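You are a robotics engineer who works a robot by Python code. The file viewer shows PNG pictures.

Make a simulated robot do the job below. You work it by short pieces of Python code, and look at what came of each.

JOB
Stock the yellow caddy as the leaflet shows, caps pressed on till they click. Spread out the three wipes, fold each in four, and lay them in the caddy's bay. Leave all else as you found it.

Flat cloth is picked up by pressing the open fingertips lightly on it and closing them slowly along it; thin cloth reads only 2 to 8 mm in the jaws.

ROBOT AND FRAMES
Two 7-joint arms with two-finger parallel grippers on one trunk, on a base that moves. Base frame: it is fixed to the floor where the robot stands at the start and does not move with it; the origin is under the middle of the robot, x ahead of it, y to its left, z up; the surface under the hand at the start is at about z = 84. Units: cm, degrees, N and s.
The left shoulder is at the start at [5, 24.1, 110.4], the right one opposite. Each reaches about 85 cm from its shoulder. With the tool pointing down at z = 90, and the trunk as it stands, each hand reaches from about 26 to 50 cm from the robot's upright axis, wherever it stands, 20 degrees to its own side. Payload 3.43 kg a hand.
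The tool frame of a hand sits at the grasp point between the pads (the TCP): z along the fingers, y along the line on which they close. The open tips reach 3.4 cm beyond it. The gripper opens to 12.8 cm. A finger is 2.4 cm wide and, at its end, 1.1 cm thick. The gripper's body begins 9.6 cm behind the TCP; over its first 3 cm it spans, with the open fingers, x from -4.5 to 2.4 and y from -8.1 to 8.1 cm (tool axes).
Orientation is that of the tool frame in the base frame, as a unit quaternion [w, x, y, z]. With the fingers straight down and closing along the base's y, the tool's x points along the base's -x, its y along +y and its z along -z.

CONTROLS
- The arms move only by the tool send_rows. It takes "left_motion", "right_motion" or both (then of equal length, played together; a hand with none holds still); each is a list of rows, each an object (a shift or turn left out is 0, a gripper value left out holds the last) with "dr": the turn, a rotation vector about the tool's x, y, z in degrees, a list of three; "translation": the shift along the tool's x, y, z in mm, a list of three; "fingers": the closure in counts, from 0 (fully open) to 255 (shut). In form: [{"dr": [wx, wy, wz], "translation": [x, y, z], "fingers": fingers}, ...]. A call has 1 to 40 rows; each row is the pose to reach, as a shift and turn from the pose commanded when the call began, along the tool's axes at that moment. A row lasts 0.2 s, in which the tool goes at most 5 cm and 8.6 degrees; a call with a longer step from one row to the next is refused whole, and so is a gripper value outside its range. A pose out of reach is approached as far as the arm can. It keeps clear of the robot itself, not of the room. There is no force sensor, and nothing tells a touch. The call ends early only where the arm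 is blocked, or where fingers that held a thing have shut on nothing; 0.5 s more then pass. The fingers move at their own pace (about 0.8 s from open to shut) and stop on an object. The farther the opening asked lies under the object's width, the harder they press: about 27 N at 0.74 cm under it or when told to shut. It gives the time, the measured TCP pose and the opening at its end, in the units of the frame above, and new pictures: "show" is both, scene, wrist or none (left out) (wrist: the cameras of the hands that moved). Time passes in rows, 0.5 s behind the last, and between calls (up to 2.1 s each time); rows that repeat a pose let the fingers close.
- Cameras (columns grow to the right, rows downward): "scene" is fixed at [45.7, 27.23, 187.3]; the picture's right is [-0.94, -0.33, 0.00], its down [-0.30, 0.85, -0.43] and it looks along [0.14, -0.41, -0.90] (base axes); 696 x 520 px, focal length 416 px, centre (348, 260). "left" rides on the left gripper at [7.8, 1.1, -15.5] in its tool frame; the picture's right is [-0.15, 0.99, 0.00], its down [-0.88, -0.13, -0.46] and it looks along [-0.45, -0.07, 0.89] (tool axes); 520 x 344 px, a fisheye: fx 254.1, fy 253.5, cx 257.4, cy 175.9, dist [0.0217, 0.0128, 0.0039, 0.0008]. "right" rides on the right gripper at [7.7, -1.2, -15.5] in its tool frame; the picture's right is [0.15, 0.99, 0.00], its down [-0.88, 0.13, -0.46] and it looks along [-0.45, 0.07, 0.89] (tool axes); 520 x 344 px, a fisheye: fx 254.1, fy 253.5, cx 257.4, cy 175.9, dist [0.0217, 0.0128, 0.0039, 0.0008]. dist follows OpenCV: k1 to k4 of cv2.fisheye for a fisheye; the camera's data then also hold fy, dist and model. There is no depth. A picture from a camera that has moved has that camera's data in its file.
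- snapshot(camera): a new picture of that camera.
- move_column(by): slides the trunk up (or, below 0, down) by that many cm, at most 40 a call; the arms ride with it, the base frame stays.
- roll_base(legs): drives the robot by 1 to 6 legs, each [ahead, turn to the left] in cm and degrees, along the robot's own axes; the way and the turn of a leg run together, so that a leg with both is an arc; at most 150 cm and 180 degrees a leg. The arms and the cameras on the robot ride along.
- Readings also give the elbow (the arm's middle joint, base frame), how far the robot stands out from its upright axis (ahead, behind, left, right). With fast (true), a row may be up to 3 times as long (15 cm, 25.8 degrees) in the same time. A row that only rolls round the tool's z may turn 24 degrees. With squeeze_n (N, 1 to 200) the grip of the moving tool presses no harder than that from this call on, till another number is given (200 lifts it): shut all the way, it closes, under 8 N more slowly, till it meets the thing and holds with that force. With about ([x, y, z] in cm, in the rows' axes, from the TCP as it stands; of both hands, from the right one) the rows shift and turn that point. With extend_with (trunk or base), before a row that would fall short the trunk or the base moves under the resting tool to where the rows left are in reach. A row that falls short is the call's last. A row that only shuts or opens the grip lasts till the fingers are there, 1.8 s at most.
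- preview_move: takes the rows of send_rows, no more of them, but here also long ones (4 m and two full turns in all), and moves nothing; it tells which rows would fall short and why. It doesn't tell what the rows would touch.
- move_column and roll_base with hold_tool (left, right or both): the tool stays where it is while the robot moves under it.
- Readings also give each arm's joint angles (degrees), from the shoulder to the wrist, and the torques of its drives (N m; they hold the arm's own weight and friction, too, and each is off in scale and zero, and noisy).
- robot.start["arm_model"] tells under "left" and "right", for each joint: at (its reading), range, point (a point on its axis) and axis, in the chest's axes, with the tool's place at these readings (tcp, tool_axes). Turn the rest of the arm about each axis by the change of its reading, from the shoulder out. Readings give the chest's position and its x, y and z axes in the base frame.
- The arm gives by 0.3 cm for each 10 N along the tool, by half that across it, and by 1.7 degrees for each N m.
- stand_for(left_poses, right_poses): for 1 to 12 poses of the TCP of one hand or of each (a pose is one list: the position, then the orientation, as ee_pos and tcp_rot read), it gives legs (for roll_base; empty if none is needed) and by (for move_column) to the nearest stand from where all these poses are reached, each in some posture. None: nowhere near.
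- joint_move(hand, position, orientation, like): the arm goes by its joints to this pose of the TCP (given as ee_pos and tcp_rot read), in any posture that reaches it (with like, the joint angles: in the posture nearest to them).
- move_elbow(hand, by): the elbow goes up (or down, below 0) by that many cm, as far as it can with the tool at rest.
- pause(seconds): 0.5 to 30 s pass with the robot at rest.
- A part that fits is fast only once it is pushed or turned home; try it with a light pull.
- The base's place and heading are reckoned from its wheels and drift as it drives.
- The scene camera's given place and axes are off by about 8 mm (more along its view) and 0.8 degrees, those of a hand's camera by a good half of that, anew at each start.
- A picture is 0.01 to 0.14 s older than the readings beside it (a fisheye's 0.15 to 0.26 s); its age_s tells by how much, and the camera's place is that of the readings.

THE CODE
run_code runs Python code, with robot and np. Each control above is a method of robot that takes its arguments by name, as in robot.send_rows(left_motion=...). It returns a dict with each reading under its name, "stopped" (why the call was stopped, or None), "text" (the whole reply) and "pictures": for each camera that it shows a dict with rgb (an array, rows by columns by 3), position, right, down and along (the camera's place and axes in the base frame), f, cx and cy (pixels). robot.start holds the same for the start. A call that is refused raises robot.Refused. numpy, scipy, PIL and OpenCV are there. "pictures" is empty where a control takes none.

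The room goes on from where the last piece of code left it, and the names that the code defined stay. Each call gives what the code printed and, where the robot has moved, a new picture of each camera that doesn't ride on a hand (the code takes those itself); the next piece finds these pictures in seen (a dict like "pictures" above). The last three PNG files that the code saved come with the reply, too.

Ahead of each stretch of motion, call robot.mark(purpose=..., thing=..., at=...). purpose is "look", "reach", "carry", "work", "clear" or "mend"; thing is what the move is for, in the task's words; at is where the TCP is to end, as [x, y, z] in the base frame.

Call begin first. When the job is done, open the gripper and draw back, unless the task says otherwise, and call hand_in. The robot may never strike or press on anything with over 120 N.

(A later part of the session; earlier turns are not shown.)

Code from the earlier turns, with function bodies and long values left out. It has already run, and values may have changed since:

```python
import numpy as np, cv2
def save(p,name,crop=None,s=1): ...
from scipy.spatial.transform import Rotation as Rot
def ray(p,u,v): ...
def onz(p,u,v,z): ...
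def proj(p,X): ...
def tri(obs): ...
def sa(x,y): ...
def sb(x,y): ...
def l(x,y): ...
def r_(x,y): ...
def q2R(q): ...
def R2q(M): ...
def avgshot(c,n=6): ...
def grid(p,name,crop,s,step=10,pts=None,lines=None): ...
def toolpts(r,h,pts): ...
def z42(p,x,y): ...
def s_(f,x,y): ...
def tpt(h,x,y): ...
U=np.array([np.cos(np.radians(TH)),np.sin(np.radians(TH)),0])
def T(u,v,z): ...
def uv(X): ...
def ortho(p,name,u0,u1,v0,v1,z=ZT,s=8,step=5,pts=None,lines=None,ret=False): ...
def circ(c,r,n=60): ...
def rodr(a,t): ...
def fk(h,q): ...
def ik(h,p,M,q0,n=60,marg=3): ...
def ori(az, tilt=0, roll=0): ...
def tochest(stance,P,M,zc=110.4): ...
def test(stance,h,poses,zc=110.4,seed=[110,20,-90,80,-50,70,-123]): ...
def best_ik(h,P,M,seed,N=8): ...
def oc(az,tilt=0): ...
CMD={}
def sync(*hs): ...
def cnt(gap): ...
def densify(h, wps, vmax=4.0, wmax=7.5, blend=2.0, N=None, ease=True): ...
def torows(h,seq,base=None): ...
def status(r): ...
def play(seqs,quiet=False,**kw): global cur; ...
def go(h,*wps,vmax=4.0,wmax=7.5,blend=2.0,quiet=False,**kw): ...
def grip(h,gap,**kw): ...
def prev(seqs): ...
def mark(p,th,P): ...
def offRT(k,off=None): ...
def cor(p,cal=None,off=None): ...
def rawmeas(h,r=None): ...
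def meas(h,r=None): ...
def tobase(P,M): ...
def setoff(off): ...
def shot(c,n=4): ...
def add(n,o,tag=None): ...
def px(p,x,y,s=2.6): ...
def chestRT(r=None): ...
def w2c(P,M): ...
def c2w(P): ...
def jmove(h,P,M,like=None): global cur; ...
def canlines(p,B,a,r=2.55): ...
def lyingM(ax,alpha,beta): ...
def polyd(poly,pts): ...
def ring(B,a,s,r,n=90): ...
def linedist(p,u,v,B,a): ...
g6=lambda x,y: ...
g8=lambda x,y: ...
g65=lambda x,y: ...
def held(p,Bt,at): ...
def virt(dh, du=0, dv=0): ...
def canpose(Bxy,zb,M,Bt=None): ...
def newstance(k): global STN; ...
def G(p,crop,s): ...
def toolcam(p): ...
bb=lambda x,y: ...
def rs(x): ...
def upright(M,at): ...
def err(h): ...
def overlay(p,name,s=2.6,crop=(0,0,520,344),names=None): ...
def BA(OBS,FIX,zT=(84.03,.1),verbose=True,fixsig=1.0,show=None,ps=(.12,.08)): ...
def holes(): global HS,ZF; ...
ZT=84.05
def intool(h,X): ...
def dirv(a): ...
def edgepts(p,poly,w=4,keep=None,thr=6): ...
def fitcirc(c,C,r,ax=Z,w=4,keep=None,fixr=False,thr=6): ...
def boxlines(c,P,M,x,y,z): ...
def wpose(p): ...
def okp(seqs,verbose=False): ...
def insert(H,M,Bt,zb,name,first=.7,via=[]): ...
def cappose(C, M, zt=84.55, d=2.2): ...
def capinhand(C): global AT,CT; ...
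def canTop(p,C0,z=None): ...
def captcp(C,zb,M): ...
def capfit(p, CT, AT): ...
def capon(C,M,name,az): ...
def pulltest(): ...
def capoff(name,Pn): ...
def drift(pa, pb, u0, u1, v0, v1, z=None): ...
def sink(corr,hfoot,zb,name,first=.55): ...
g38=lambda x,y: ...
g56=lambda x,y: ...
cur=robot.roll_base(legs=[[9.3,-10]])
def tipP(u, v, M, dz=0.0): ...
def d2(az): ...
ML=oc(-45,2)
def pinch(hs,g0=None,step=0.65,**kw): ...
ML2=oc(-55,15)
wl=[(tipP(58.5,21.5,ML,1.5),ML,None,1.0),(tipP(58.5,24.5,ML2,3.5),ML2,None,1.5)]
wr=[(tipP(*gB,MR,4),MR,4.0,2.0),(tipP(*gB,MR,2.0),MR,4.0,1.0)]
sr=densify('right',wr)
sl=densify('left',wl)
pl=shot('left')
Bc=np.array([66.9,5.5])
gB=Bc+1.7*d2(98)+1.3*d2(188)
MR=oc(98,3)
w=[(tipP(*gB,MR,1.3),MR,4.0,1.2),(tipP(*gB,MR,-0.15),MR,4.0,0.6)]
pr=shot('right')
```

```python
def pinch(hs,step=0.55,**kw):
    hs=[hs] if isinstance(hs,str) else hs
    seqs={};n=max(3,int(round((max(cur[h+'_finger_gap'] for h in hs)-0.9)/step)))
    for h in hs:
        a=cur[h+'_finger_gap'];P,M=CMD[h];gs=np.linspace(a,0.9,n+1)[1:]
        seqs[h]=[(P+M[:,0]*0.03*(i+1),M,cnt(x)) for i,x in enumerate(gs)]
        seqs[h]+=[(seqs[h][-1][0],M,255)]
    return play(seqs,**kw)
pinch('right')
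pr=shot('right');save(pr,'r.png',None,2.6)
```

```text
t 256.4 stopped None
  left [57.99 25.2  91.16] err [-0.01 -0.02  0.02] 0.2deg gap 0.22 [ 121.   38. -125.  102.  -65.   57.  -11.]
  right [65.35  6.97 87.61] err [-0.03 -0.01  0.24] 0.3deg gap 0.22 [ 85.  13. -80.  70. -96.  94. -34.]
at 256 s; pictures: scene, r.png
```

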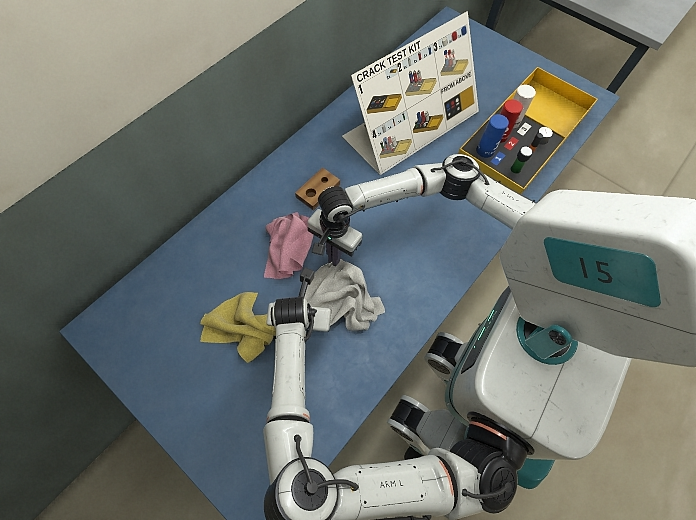

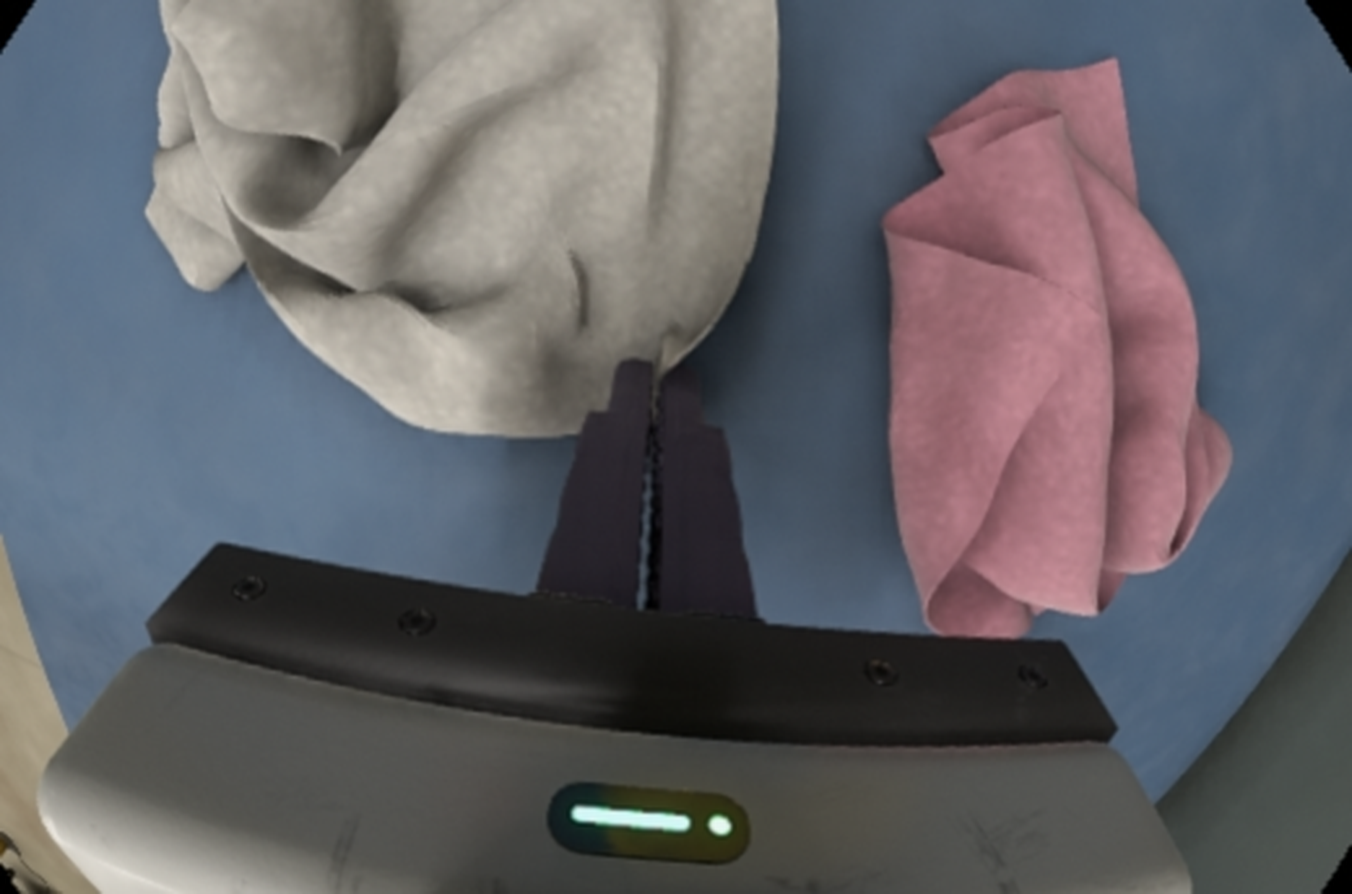

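```python
SG={'left':1,'right':-1}
def o2(h,yaw=0,fwd=0,inw=0):
    # closing along the heading yaw, camera on the inner side; fingers lean inward by inw and forward by fwd
    return rodr(dirv(yaw+90),np.radians(-fwd))@oc(yaw-90*SG[h],inw)
def tip(h,r=None):
    P,M=meas(h,r);return uv(P+3.4*M[:,2])
def pair(u,v,z,sep,yaw=0,fwd=0,inw=0):
    # poses of both hands, fingertips sep apart about (u,v), z above the table
    out={}
    for h in SG:
        M=o2(h,yaw,fwd,inw);c=np.array([u,v])+SG[h]*sep/2*d2(yaw+90)
        out[h]=(T(*c,ZT+z)-3.4*M[:,2],M)
    return out
def both(wps,gap=None,blend=2.0,wmax=7.5):
    # wps: list of (pairdict, speed[, gap]); both hands keep step
    from scipy.spatial.transform import Slerp
    prevp={h:CMD[h] for h in SG};durs=[]
    for w in wps:
        d=max(max(np.linalg.norm(w[0][h][0]-prevp[h][0])/w[1],np.degrees(Rot.from_matrix(prevp[h][1].T@w[0][h][1]).magnitude())/wmax) for h in SG)
        durs.append(max(d,.3));prevp=w[0]
    out={}
    for h in SG:
        L=[];pp=CMD[h][0]
        for w,d in zip(wps,durs):
            P,M=w[0][h];P=P+np.array([0,0,1e-4])*(np.linalg.norm(P-pp)<1e-5)
            L.append((P,M,(w[2] if len(w)>2 else None),np.linalg.norm(P-pp)/d));pp=P
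        out[h]=densify(h,L,wmax=1e3,blend=blend)
    return out
print(tip('left'),tip('right'),o2('left',0,30,0)[:,2]@U)
w=[(pair(60,15,9,19.5,15,3,12),2.0),(pair(56,8,33,20.5,5,25,12),3.0)]
s=both(w);print(len(s['left']),len(s['right']),okp(s,True))
for h in SG: test((11.3,4.25,8),h,{'a':w[-1][0][h]},seed=cur[h+'_joint angles'])
```

```text
[58.49 24.49 87.87] [65.33  7.13 84.21] 0.49999999999999994
   16 every row is in reach
16 16 True
a        err 0.0 [136.  34. -90.  96. -65.  88. -28.] elbow z 130 margin 27
a        err 0.0 [119.  38. -65. 101. -77. 106. -19.] elbow z 124 margin 9
at 256 s; pictures: scene
```

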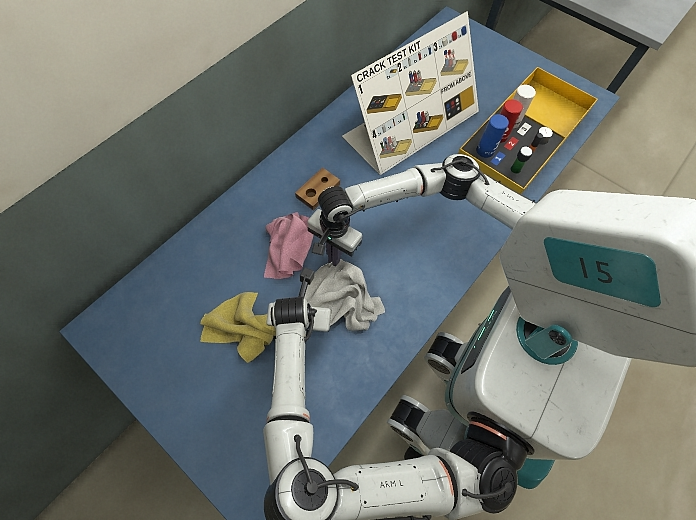

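```python
mark('work','grey wipe',w[-1][0]['right'][0])
play(s)
p=shot('scene');pl=shot('left');pr=shot('right')
save(p,'s.png',(230,130,480,380),4);save(pl,'l.png',None,2);save(pr,'r.png',None,2)
```

```text
t 260.0 stopped None
  left [ 53.6   18.87 120.14] err [-0.05  0.08  0.08] 0.4deg gap 0.22 [ 148.   33. -105.   96.  -56.   80.  -33.]
  right [ 55.48  -3.07 120.1 ] err [-0.08 -0.04  0.04] 0.2deg gap 0.22 [122.  38. -69. 101. -75. 104. -20.]
at 261 s; pictures: scene, s.png, l.png, r.png
```

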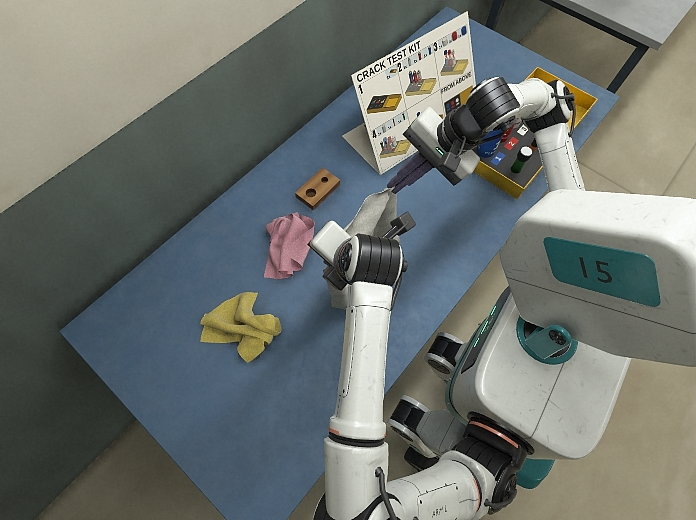

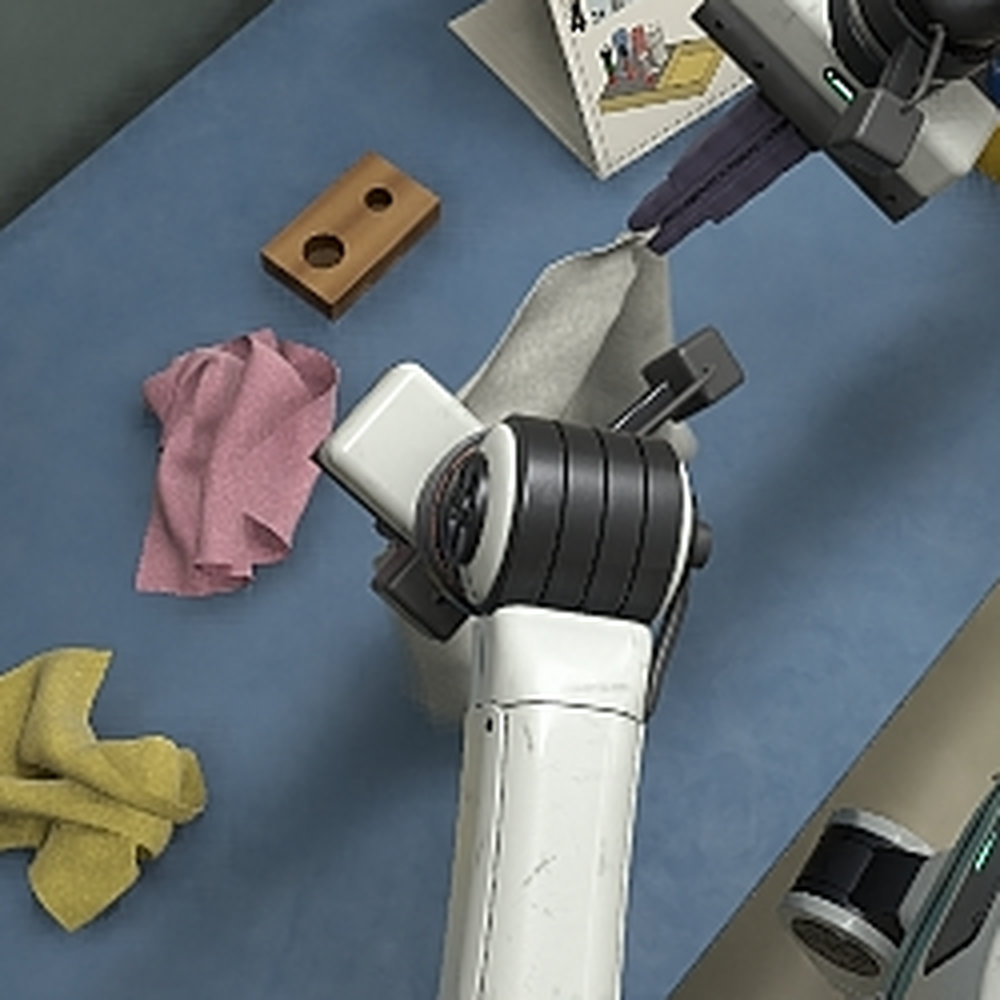

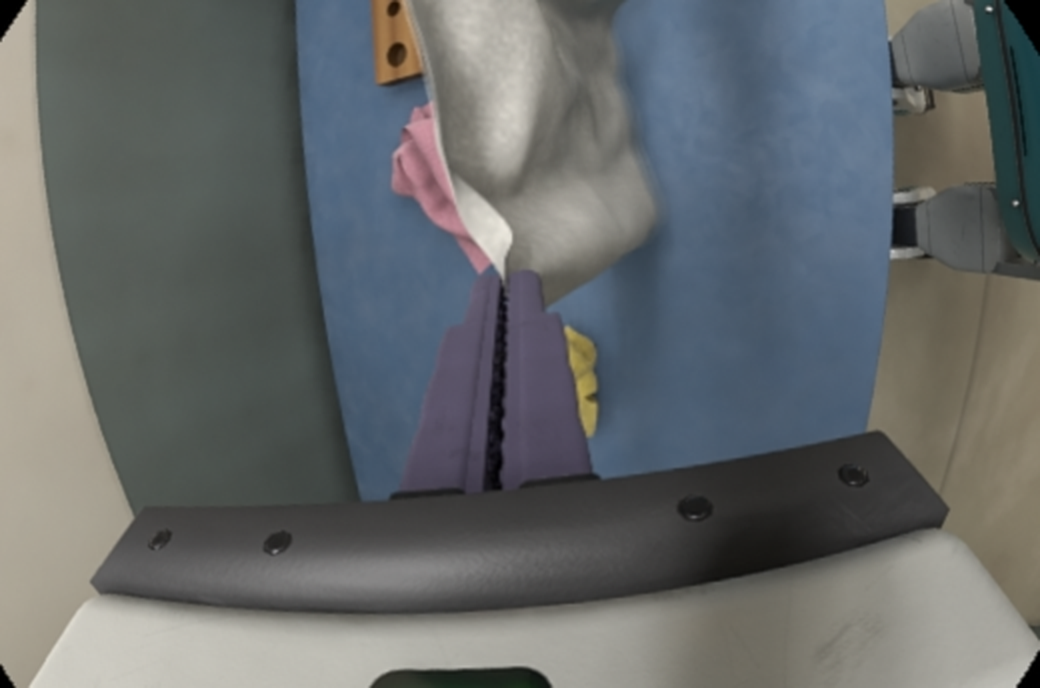

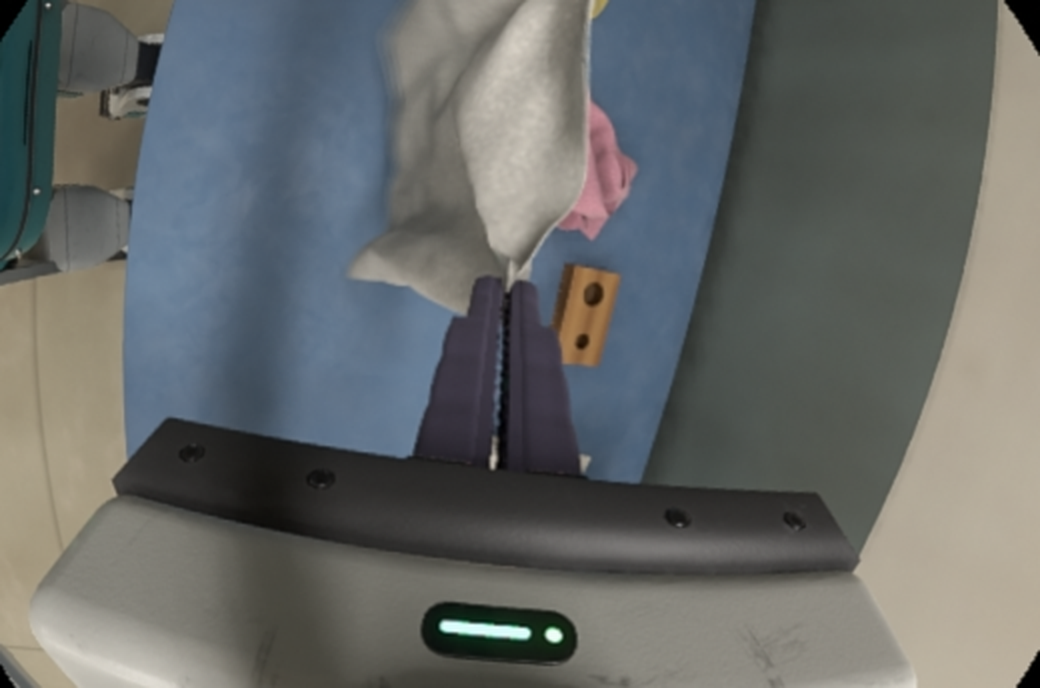

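```python
p=shot('scene');pl=shot('left');pr=shot('right');HS,HLp,HRp=p,pl,pr
save(p,'s.png',(300,160,440,330),7);save(pl,'l.png',None,2.6);save(pr,'r.png',None,2.6)
```

```text
at 264 s; pictures: s.png, l.png, r.png
```

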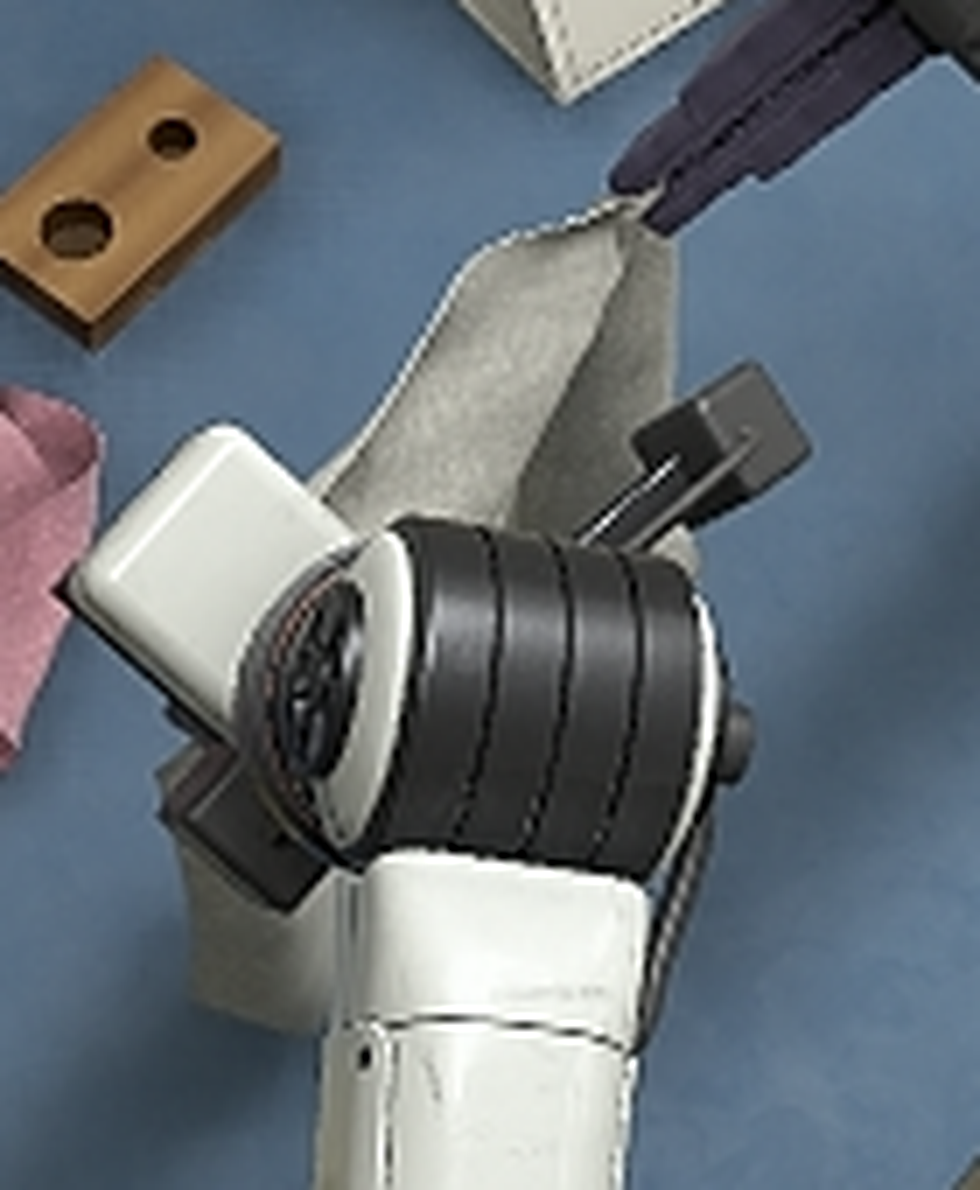

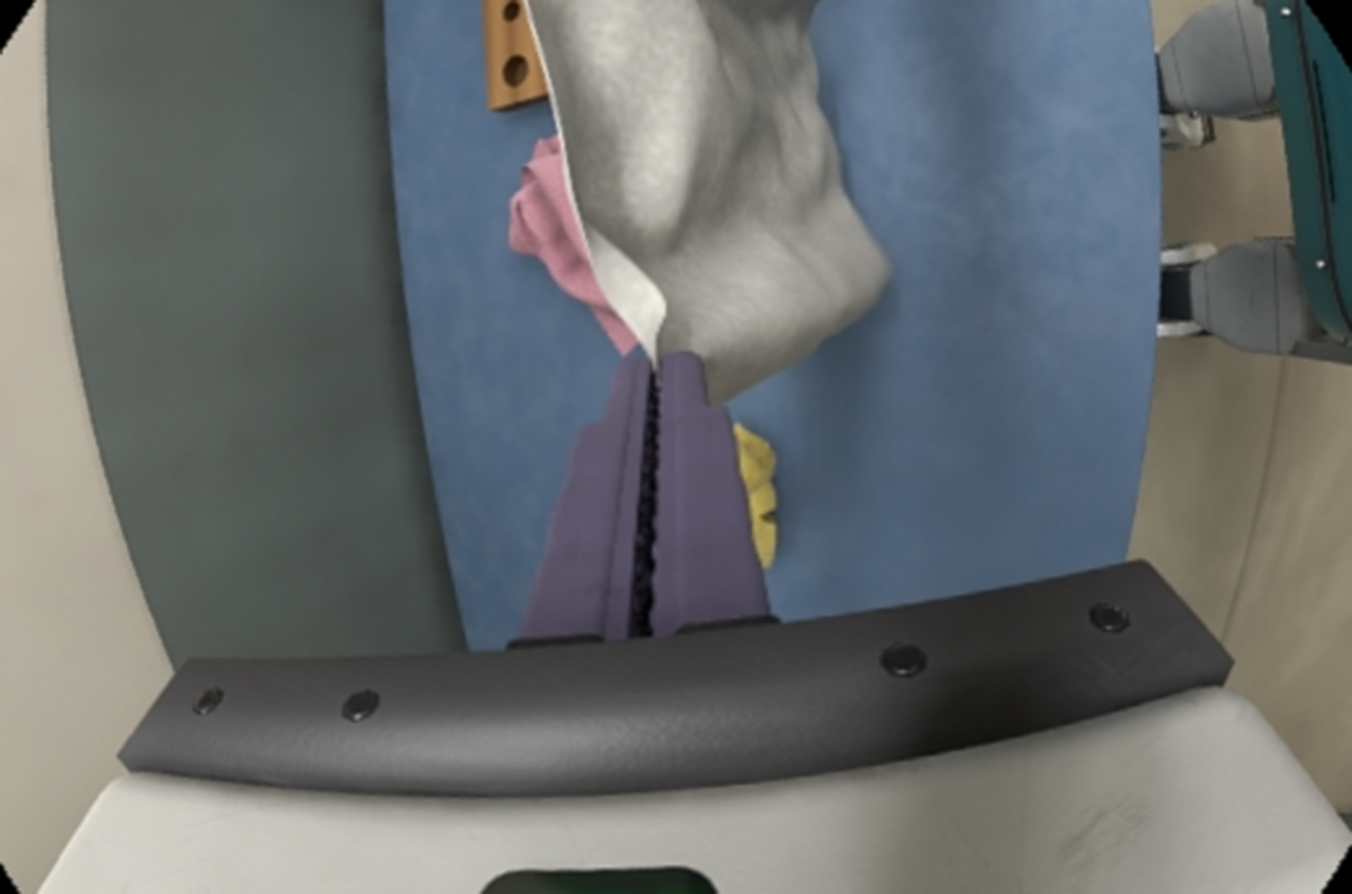

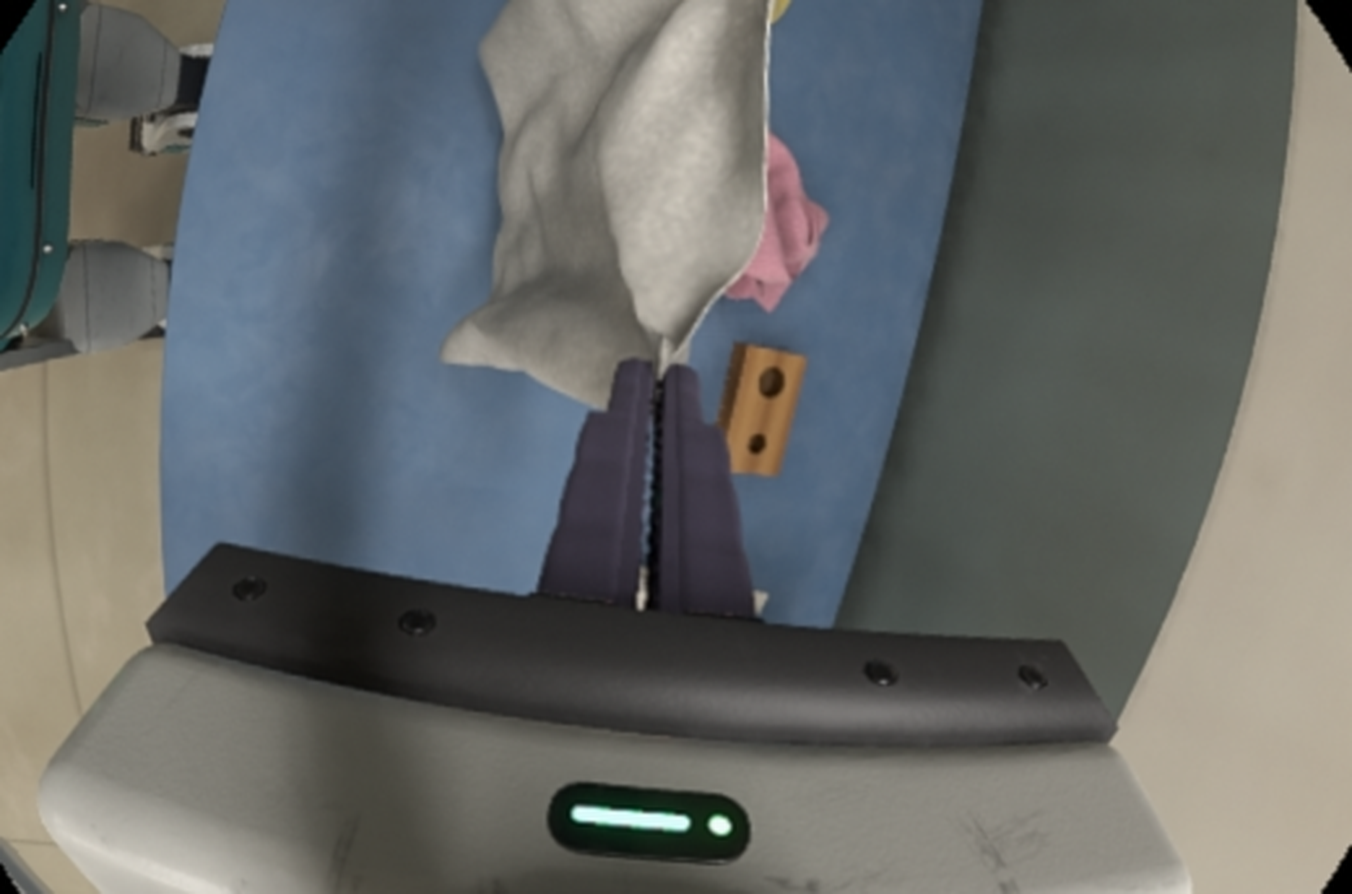

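```python
cl,cr,cs=cor(HLp),cor(HRp),cor(HS)
f=lambda c,x,y:(c,x/2.6-.5,y/2.6-.5)
X,e=tri([f(cl,888,268),f(cr,482,50)])[:2];print(uv(X),e)
X,e=tri([(cs,698/7+299.5,548/7+159.5),f(cr,443,358)])[:2];print(uv(X),e)
X,e=tri([(cs,490/7+299.5,250/7+159.5),f(cr,762,245)])[:2];print(uv(X),e)
X,e=tri([(cs,370/7+299.5,440/7+159.5),f(cr,770,30)])[:2];print(uv(X),e)
print(tip('left'),tip('right'))
for dh in(-15,-20,-25):
  vt=virt(dh);st=(11.3,4.25,8+dh);print(dh)
  for h in SG: test(st,h,{'hi':pair(68,-24,27,22,0,20,12)[h],'near':pair(39,-24,0,22,0,0,8)[h],'far':pair(63,-24,0,22,0,0,5)[h]},seed=cur[h+'_joint angles'])
```

```text
[52.37 15.45 90.1 ] [0.16, 0.16]
[53.6 -5.2 94.2] [0.2, 0.2]
[ 58.44   3.2  118.25] [0.17, 0.17]
[ 57.09  10.02 118.05] [0.22, 0.22]
[ 55.08  18.29 117.13] [ 56.81  -2.26 117.08]
-15
hi       err 0.0 [ 126.  -12. -105.   40.  -60.   83.  -34.] elbow z 128 margin 11
near     err 0.0 [ 107.   -7. -102.  101.  -78.   65.   22.] elbow z 119 margin 16
far      err 0.0 [ 93. -13. -95.  44. -81.  84. -27.] elbow z 112 margin 10
hi       err 0.0 [118.  42. -89.  54. -74.  96. -82.] elbow z 122 margin 19
near     err 0.0 [ 104.   90. -103.  125.  -82.   87.  -62.] elbow z 110 margin 19
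far      err 0.0 [  98.   45. -103.   69.  -77.   84.  -75.] elbow z 113 margin 31
-20
hi       err 0.0 [ 130.   -4. -111.   50.  -57.   79.  -30.] elbow z 130 margin 19
near     err 0.0 [ 108.   -2. -104.  105.  -79.   65.   26.] elbow z 120 margin 21
far      err 0.0 [ 90.  -3. -89.  54. -89.  86. -21.] elbow z 111 margin 20
hi       err 0.0 [120.  32. -98.  45. -66.  93. -87.] elbow z 124 margin 22
near     err 0.0 [ 83.  81. -82. 121. -83.  88. -61.] elbow z 110 margin 23
far      err 0.0 [ 90.  36. -88.  61. -86.  90. -77.] elbow z 110 margin 25
-25
hi       err 0.0 [ 132.    4. -113.   59.  -58.   78.  -25.] elbow z 131 margin 27
near     err 0.0 [ 108.    3. -104.  109.  -81.   65.   31.] elbow z 120 margin 26
far      err 0.0 [ 103.    3. -113.   63.  -66.   72.  -18.] elbow z 117 margin 26
hi       err 0.0 [116.  21. -92.  33. -69.  95. -92.] elbow z 123 margin 20
near     err 0.0 [ 88.  72. -87. 117. -83.  88. -62.] elbow z 110 margin 27
far      err 0.0 [ 102.   23. -118.   52.  -61.   79.  -85.] elbow z 116 margin 29
at 264 s; pictures: none, as the robot has not moved
```

```python
def vmap(vt,d): return {h:vt(*d[h]) for h in d}
def laypath(u0,u1,v,sep,H=26,yaw=0):
    c=lambda u:np.array([u0,v])+(u-u0)*d2(yaw)
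    return [(pair(*c(u0),H+3,sep,yaw,8,7),3.0),(pair(*c(u0+3),H-3,sep,yaw,8,7),2.0),(pair(*c(u1-5),3,sep,yaw,3,6),2.5),(pair(*c(u1),0.3,sep,yaw,0,6),1.5)]
for dh in(-15,-20,-25):
    vt=virt(dh);w=laypath(35.5,63,-24,21.7)
    s=both([(vmap(vt,a),b) for a,b in w]);print(dh,len(s['left']),len(s['right']),okp(s))
st=(11.3,4.25,-12)
for h in SG: test(st,h,{str(i):w[i][0][h] for i in range(4)},seed=cur[h+'_joint angles'])
```

```text
30 right hand would fall short: row 11 (row 11: joint 1, 6 at its end (1 is at the shoulder); short by 0.8 cm and 0.0 degrees; another posture of the arm reaches the last po
-15 30 30 False
-20 30 30 True
-25 29 29 True
0        err 0.0 [148.  -3. -90.  84. -41.  87.  10.] elbow z 137 margin 20
1        err 0.0 [141.  -2. -93.  91. -49.  81.  13.] elbow z 134 margin 21
2        err 0.0 [101.   1. -99.  73. -79.  79.  -7.] elbow z 116 margin 24
3        err 0.0 [ 102.   -5. -111.   55.  -65.   74.  -23.] elbow z 116 margin 18
0        err 0.0 [ 165.   69. -120.  106.  -50.  112.  -60.] elbow z 123 margin 3
1        err 0.0 [133.  74. -92. 112. -60. 110. -56.] elbow z 117 margin 5
2        err 0.0 [ 96.  49. -93.  82. -82.  87. -69.] elbow z 113 margin 28
3        err 0.0 [ 93.  36. -95.  61. -80.  87. -78.] elbow z 112 margin 28
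at 266 s; pictures: scene
```

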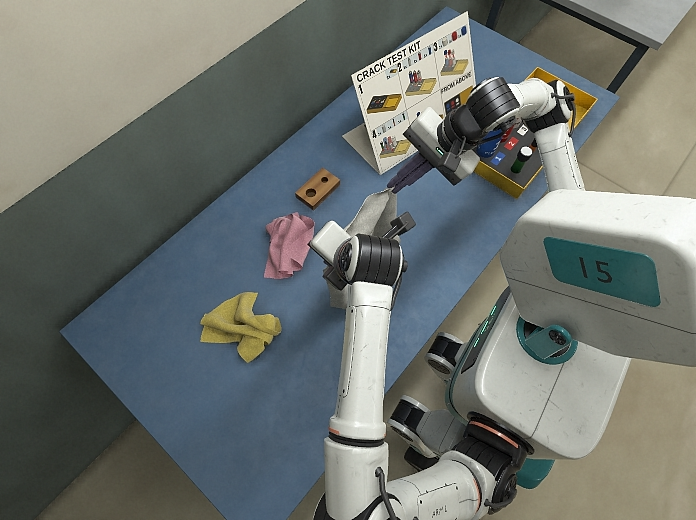

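```python
w=laypath(35.5,63,-24,21.7)
mark('carry','grey wipe',w[0][0]['right'][0])
cur=robot.roll_base(legs=[[0,-25]]);newstance(6);status(cur)
s=both(w[:1]);assert okp(both(w))
play(s)
pl=shot('left',2);pr=shot('right',2);save(pl,'l.png',None,2);save(pr,'r.png',None,2)
```

```text
t 268.1 stopped None
  left [ 55.75  -0.69 120.08] err [0. 0. 0.] 0.0deg gap 0.22 [ 148.   33. -105.   96.  -56.   79.  -33.]
  right [ 48.11 -21.26 120.07] err [0. 0. 0.] 0.0deg gap 0.22 [122.  38. -69. 100. -75. 104. -20.]
t 272.2 stopped None
  left [ 35.03 -12.78 116.39] err [-0.   -0.04 -0.  ] 0.4deg gap 0.22 [131.  -2. -72.  88. -59. 101.  26.]
  right [ 35.08 -35.31 116.44] err [ 0.04 -0.04  0.05] 0.3deg gap 0.22 [135.  64. -88. 102. -55. 115. -58.]
at 273 s; pictures: scene, l.png, r.png
```

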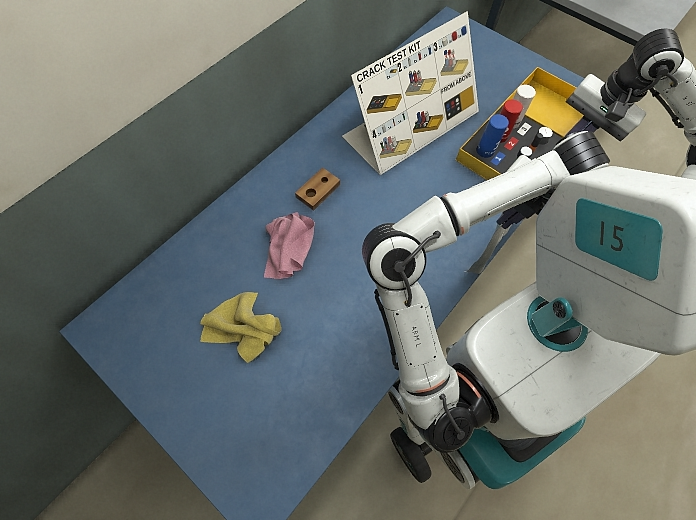

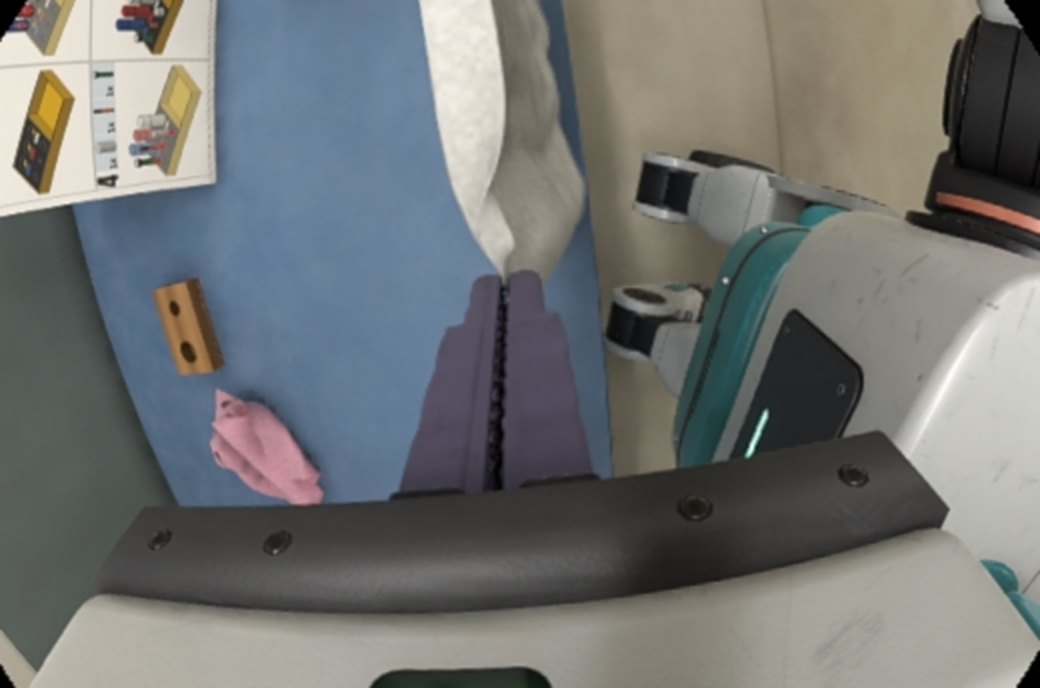

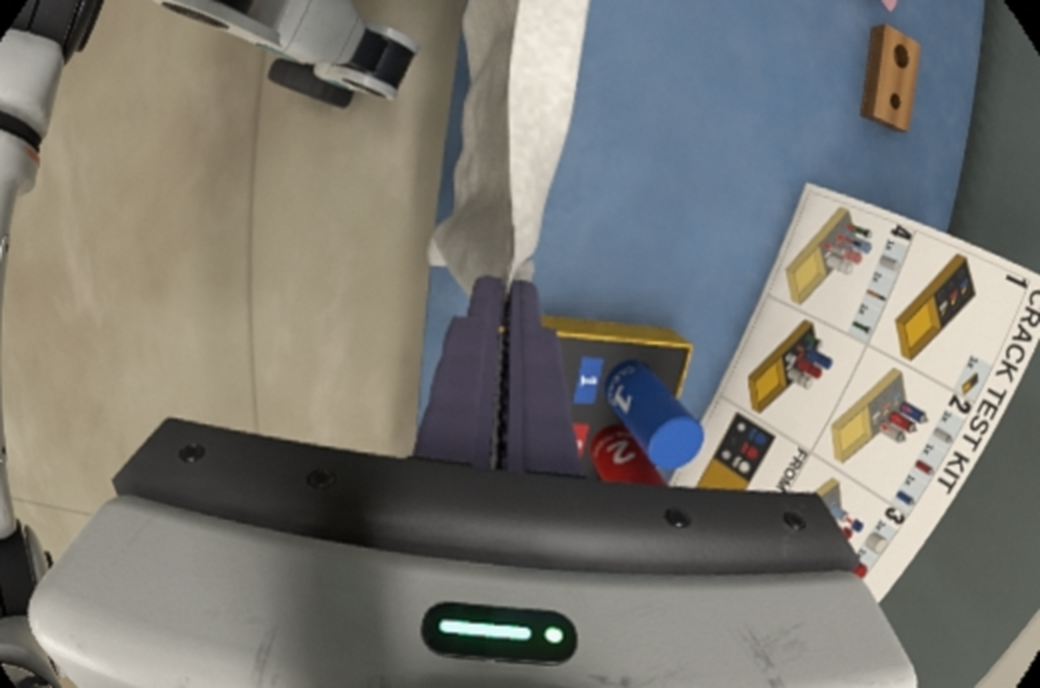

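```python
w2=w[1:3]+[(pair(62,-24,1.5,21.7,0,0,6),1.5)]
s=both(w2);assert okp(s)
mark('work','grey wipe',w2[-1][0]['right'][0])
play(s)
pl=shot('left',2);pr=shot('right',2);save(pl,'l.png',None,2);save(pr,'r.png',None,2)
p=shot('scene');ortho(cor(p),'o.png',30,72,-45,-3,z=ZT+.1,s=22)
```

```text
t 279.2 stopped None
  left [ 61.98 -12.84  88.92] err [-0.02 -0.04 -0.01] 0.3deg gap 0.22 [ 96.   8. -95.  68. -82.  82. -13.]
  right [ 62.03 -35.28  88.91] err [ 0.03 -0.07 -0.02] 0.3deg gap 0.22 [  98.   26. -102.   54.  -74.   86.  -81.]
at 279 s; pictures: scene, l.png, r.png, o.png
```

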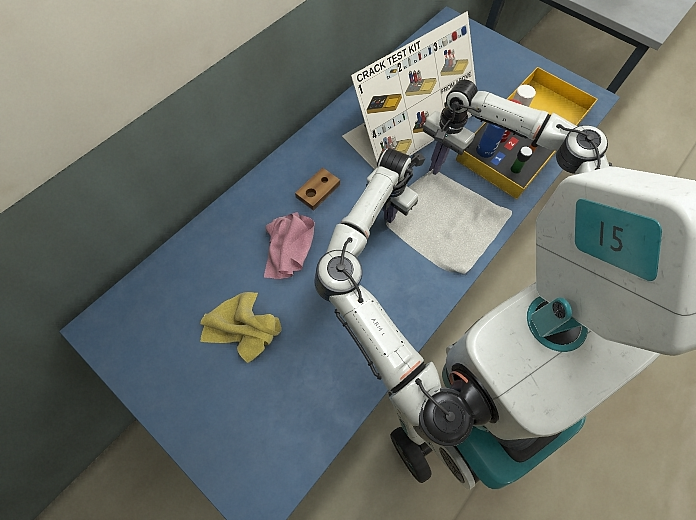

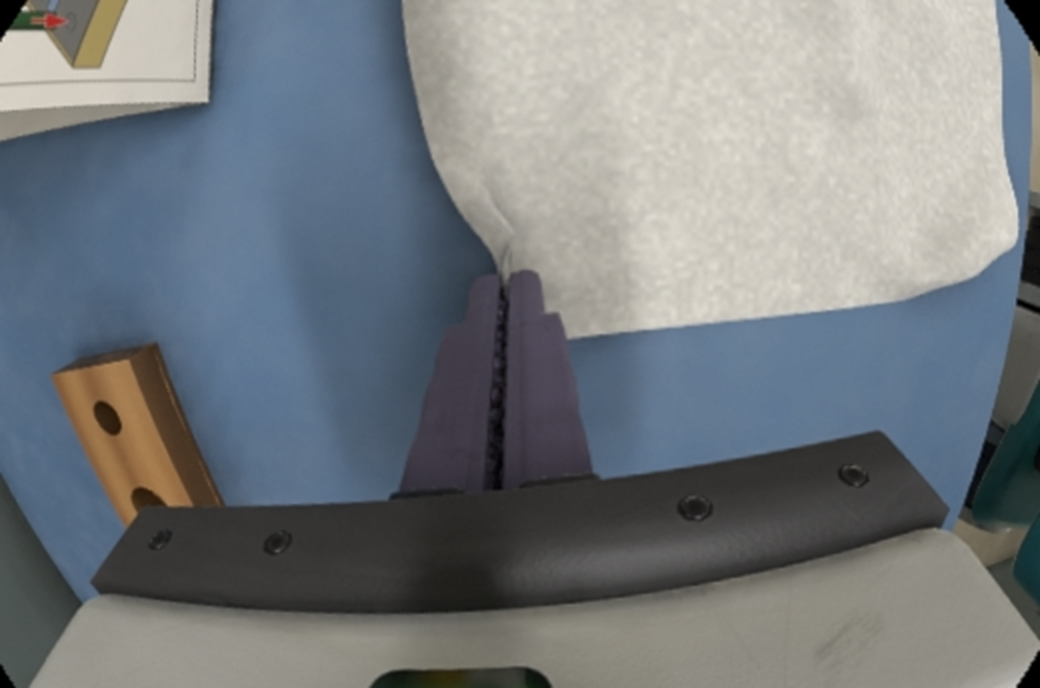

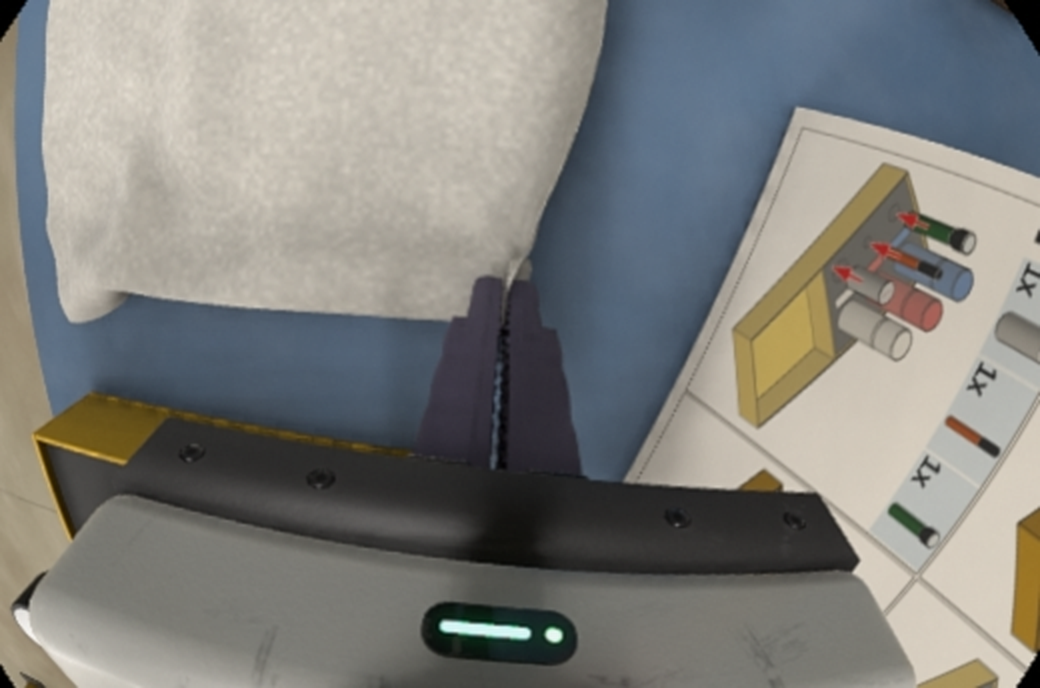

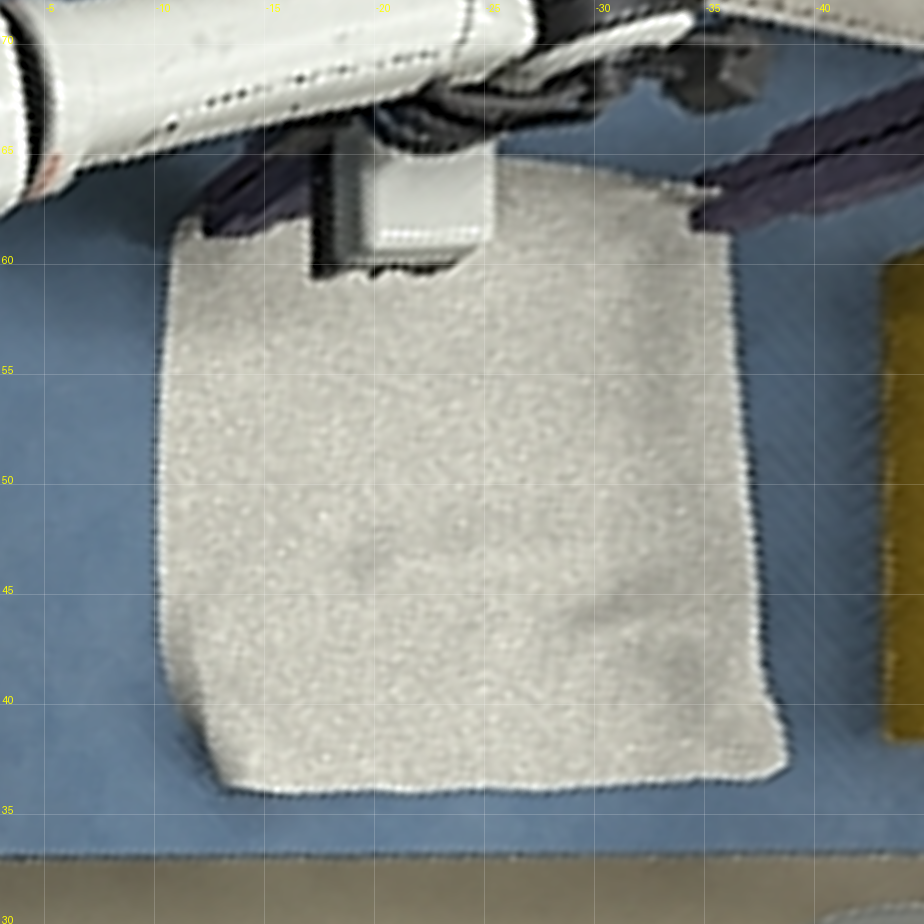

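```python
pl=shot('left',6);pr=shot('right',6);p=shot('scene',8)
save(pl,'l.png',(380,0,520,180),7);save(pr,'r.png',(0,0,140,180),7);save(p,'s.png',(400,175,530,285),9)
```

```text
at 279 s; pictures: l.png, r.png, s.png
```

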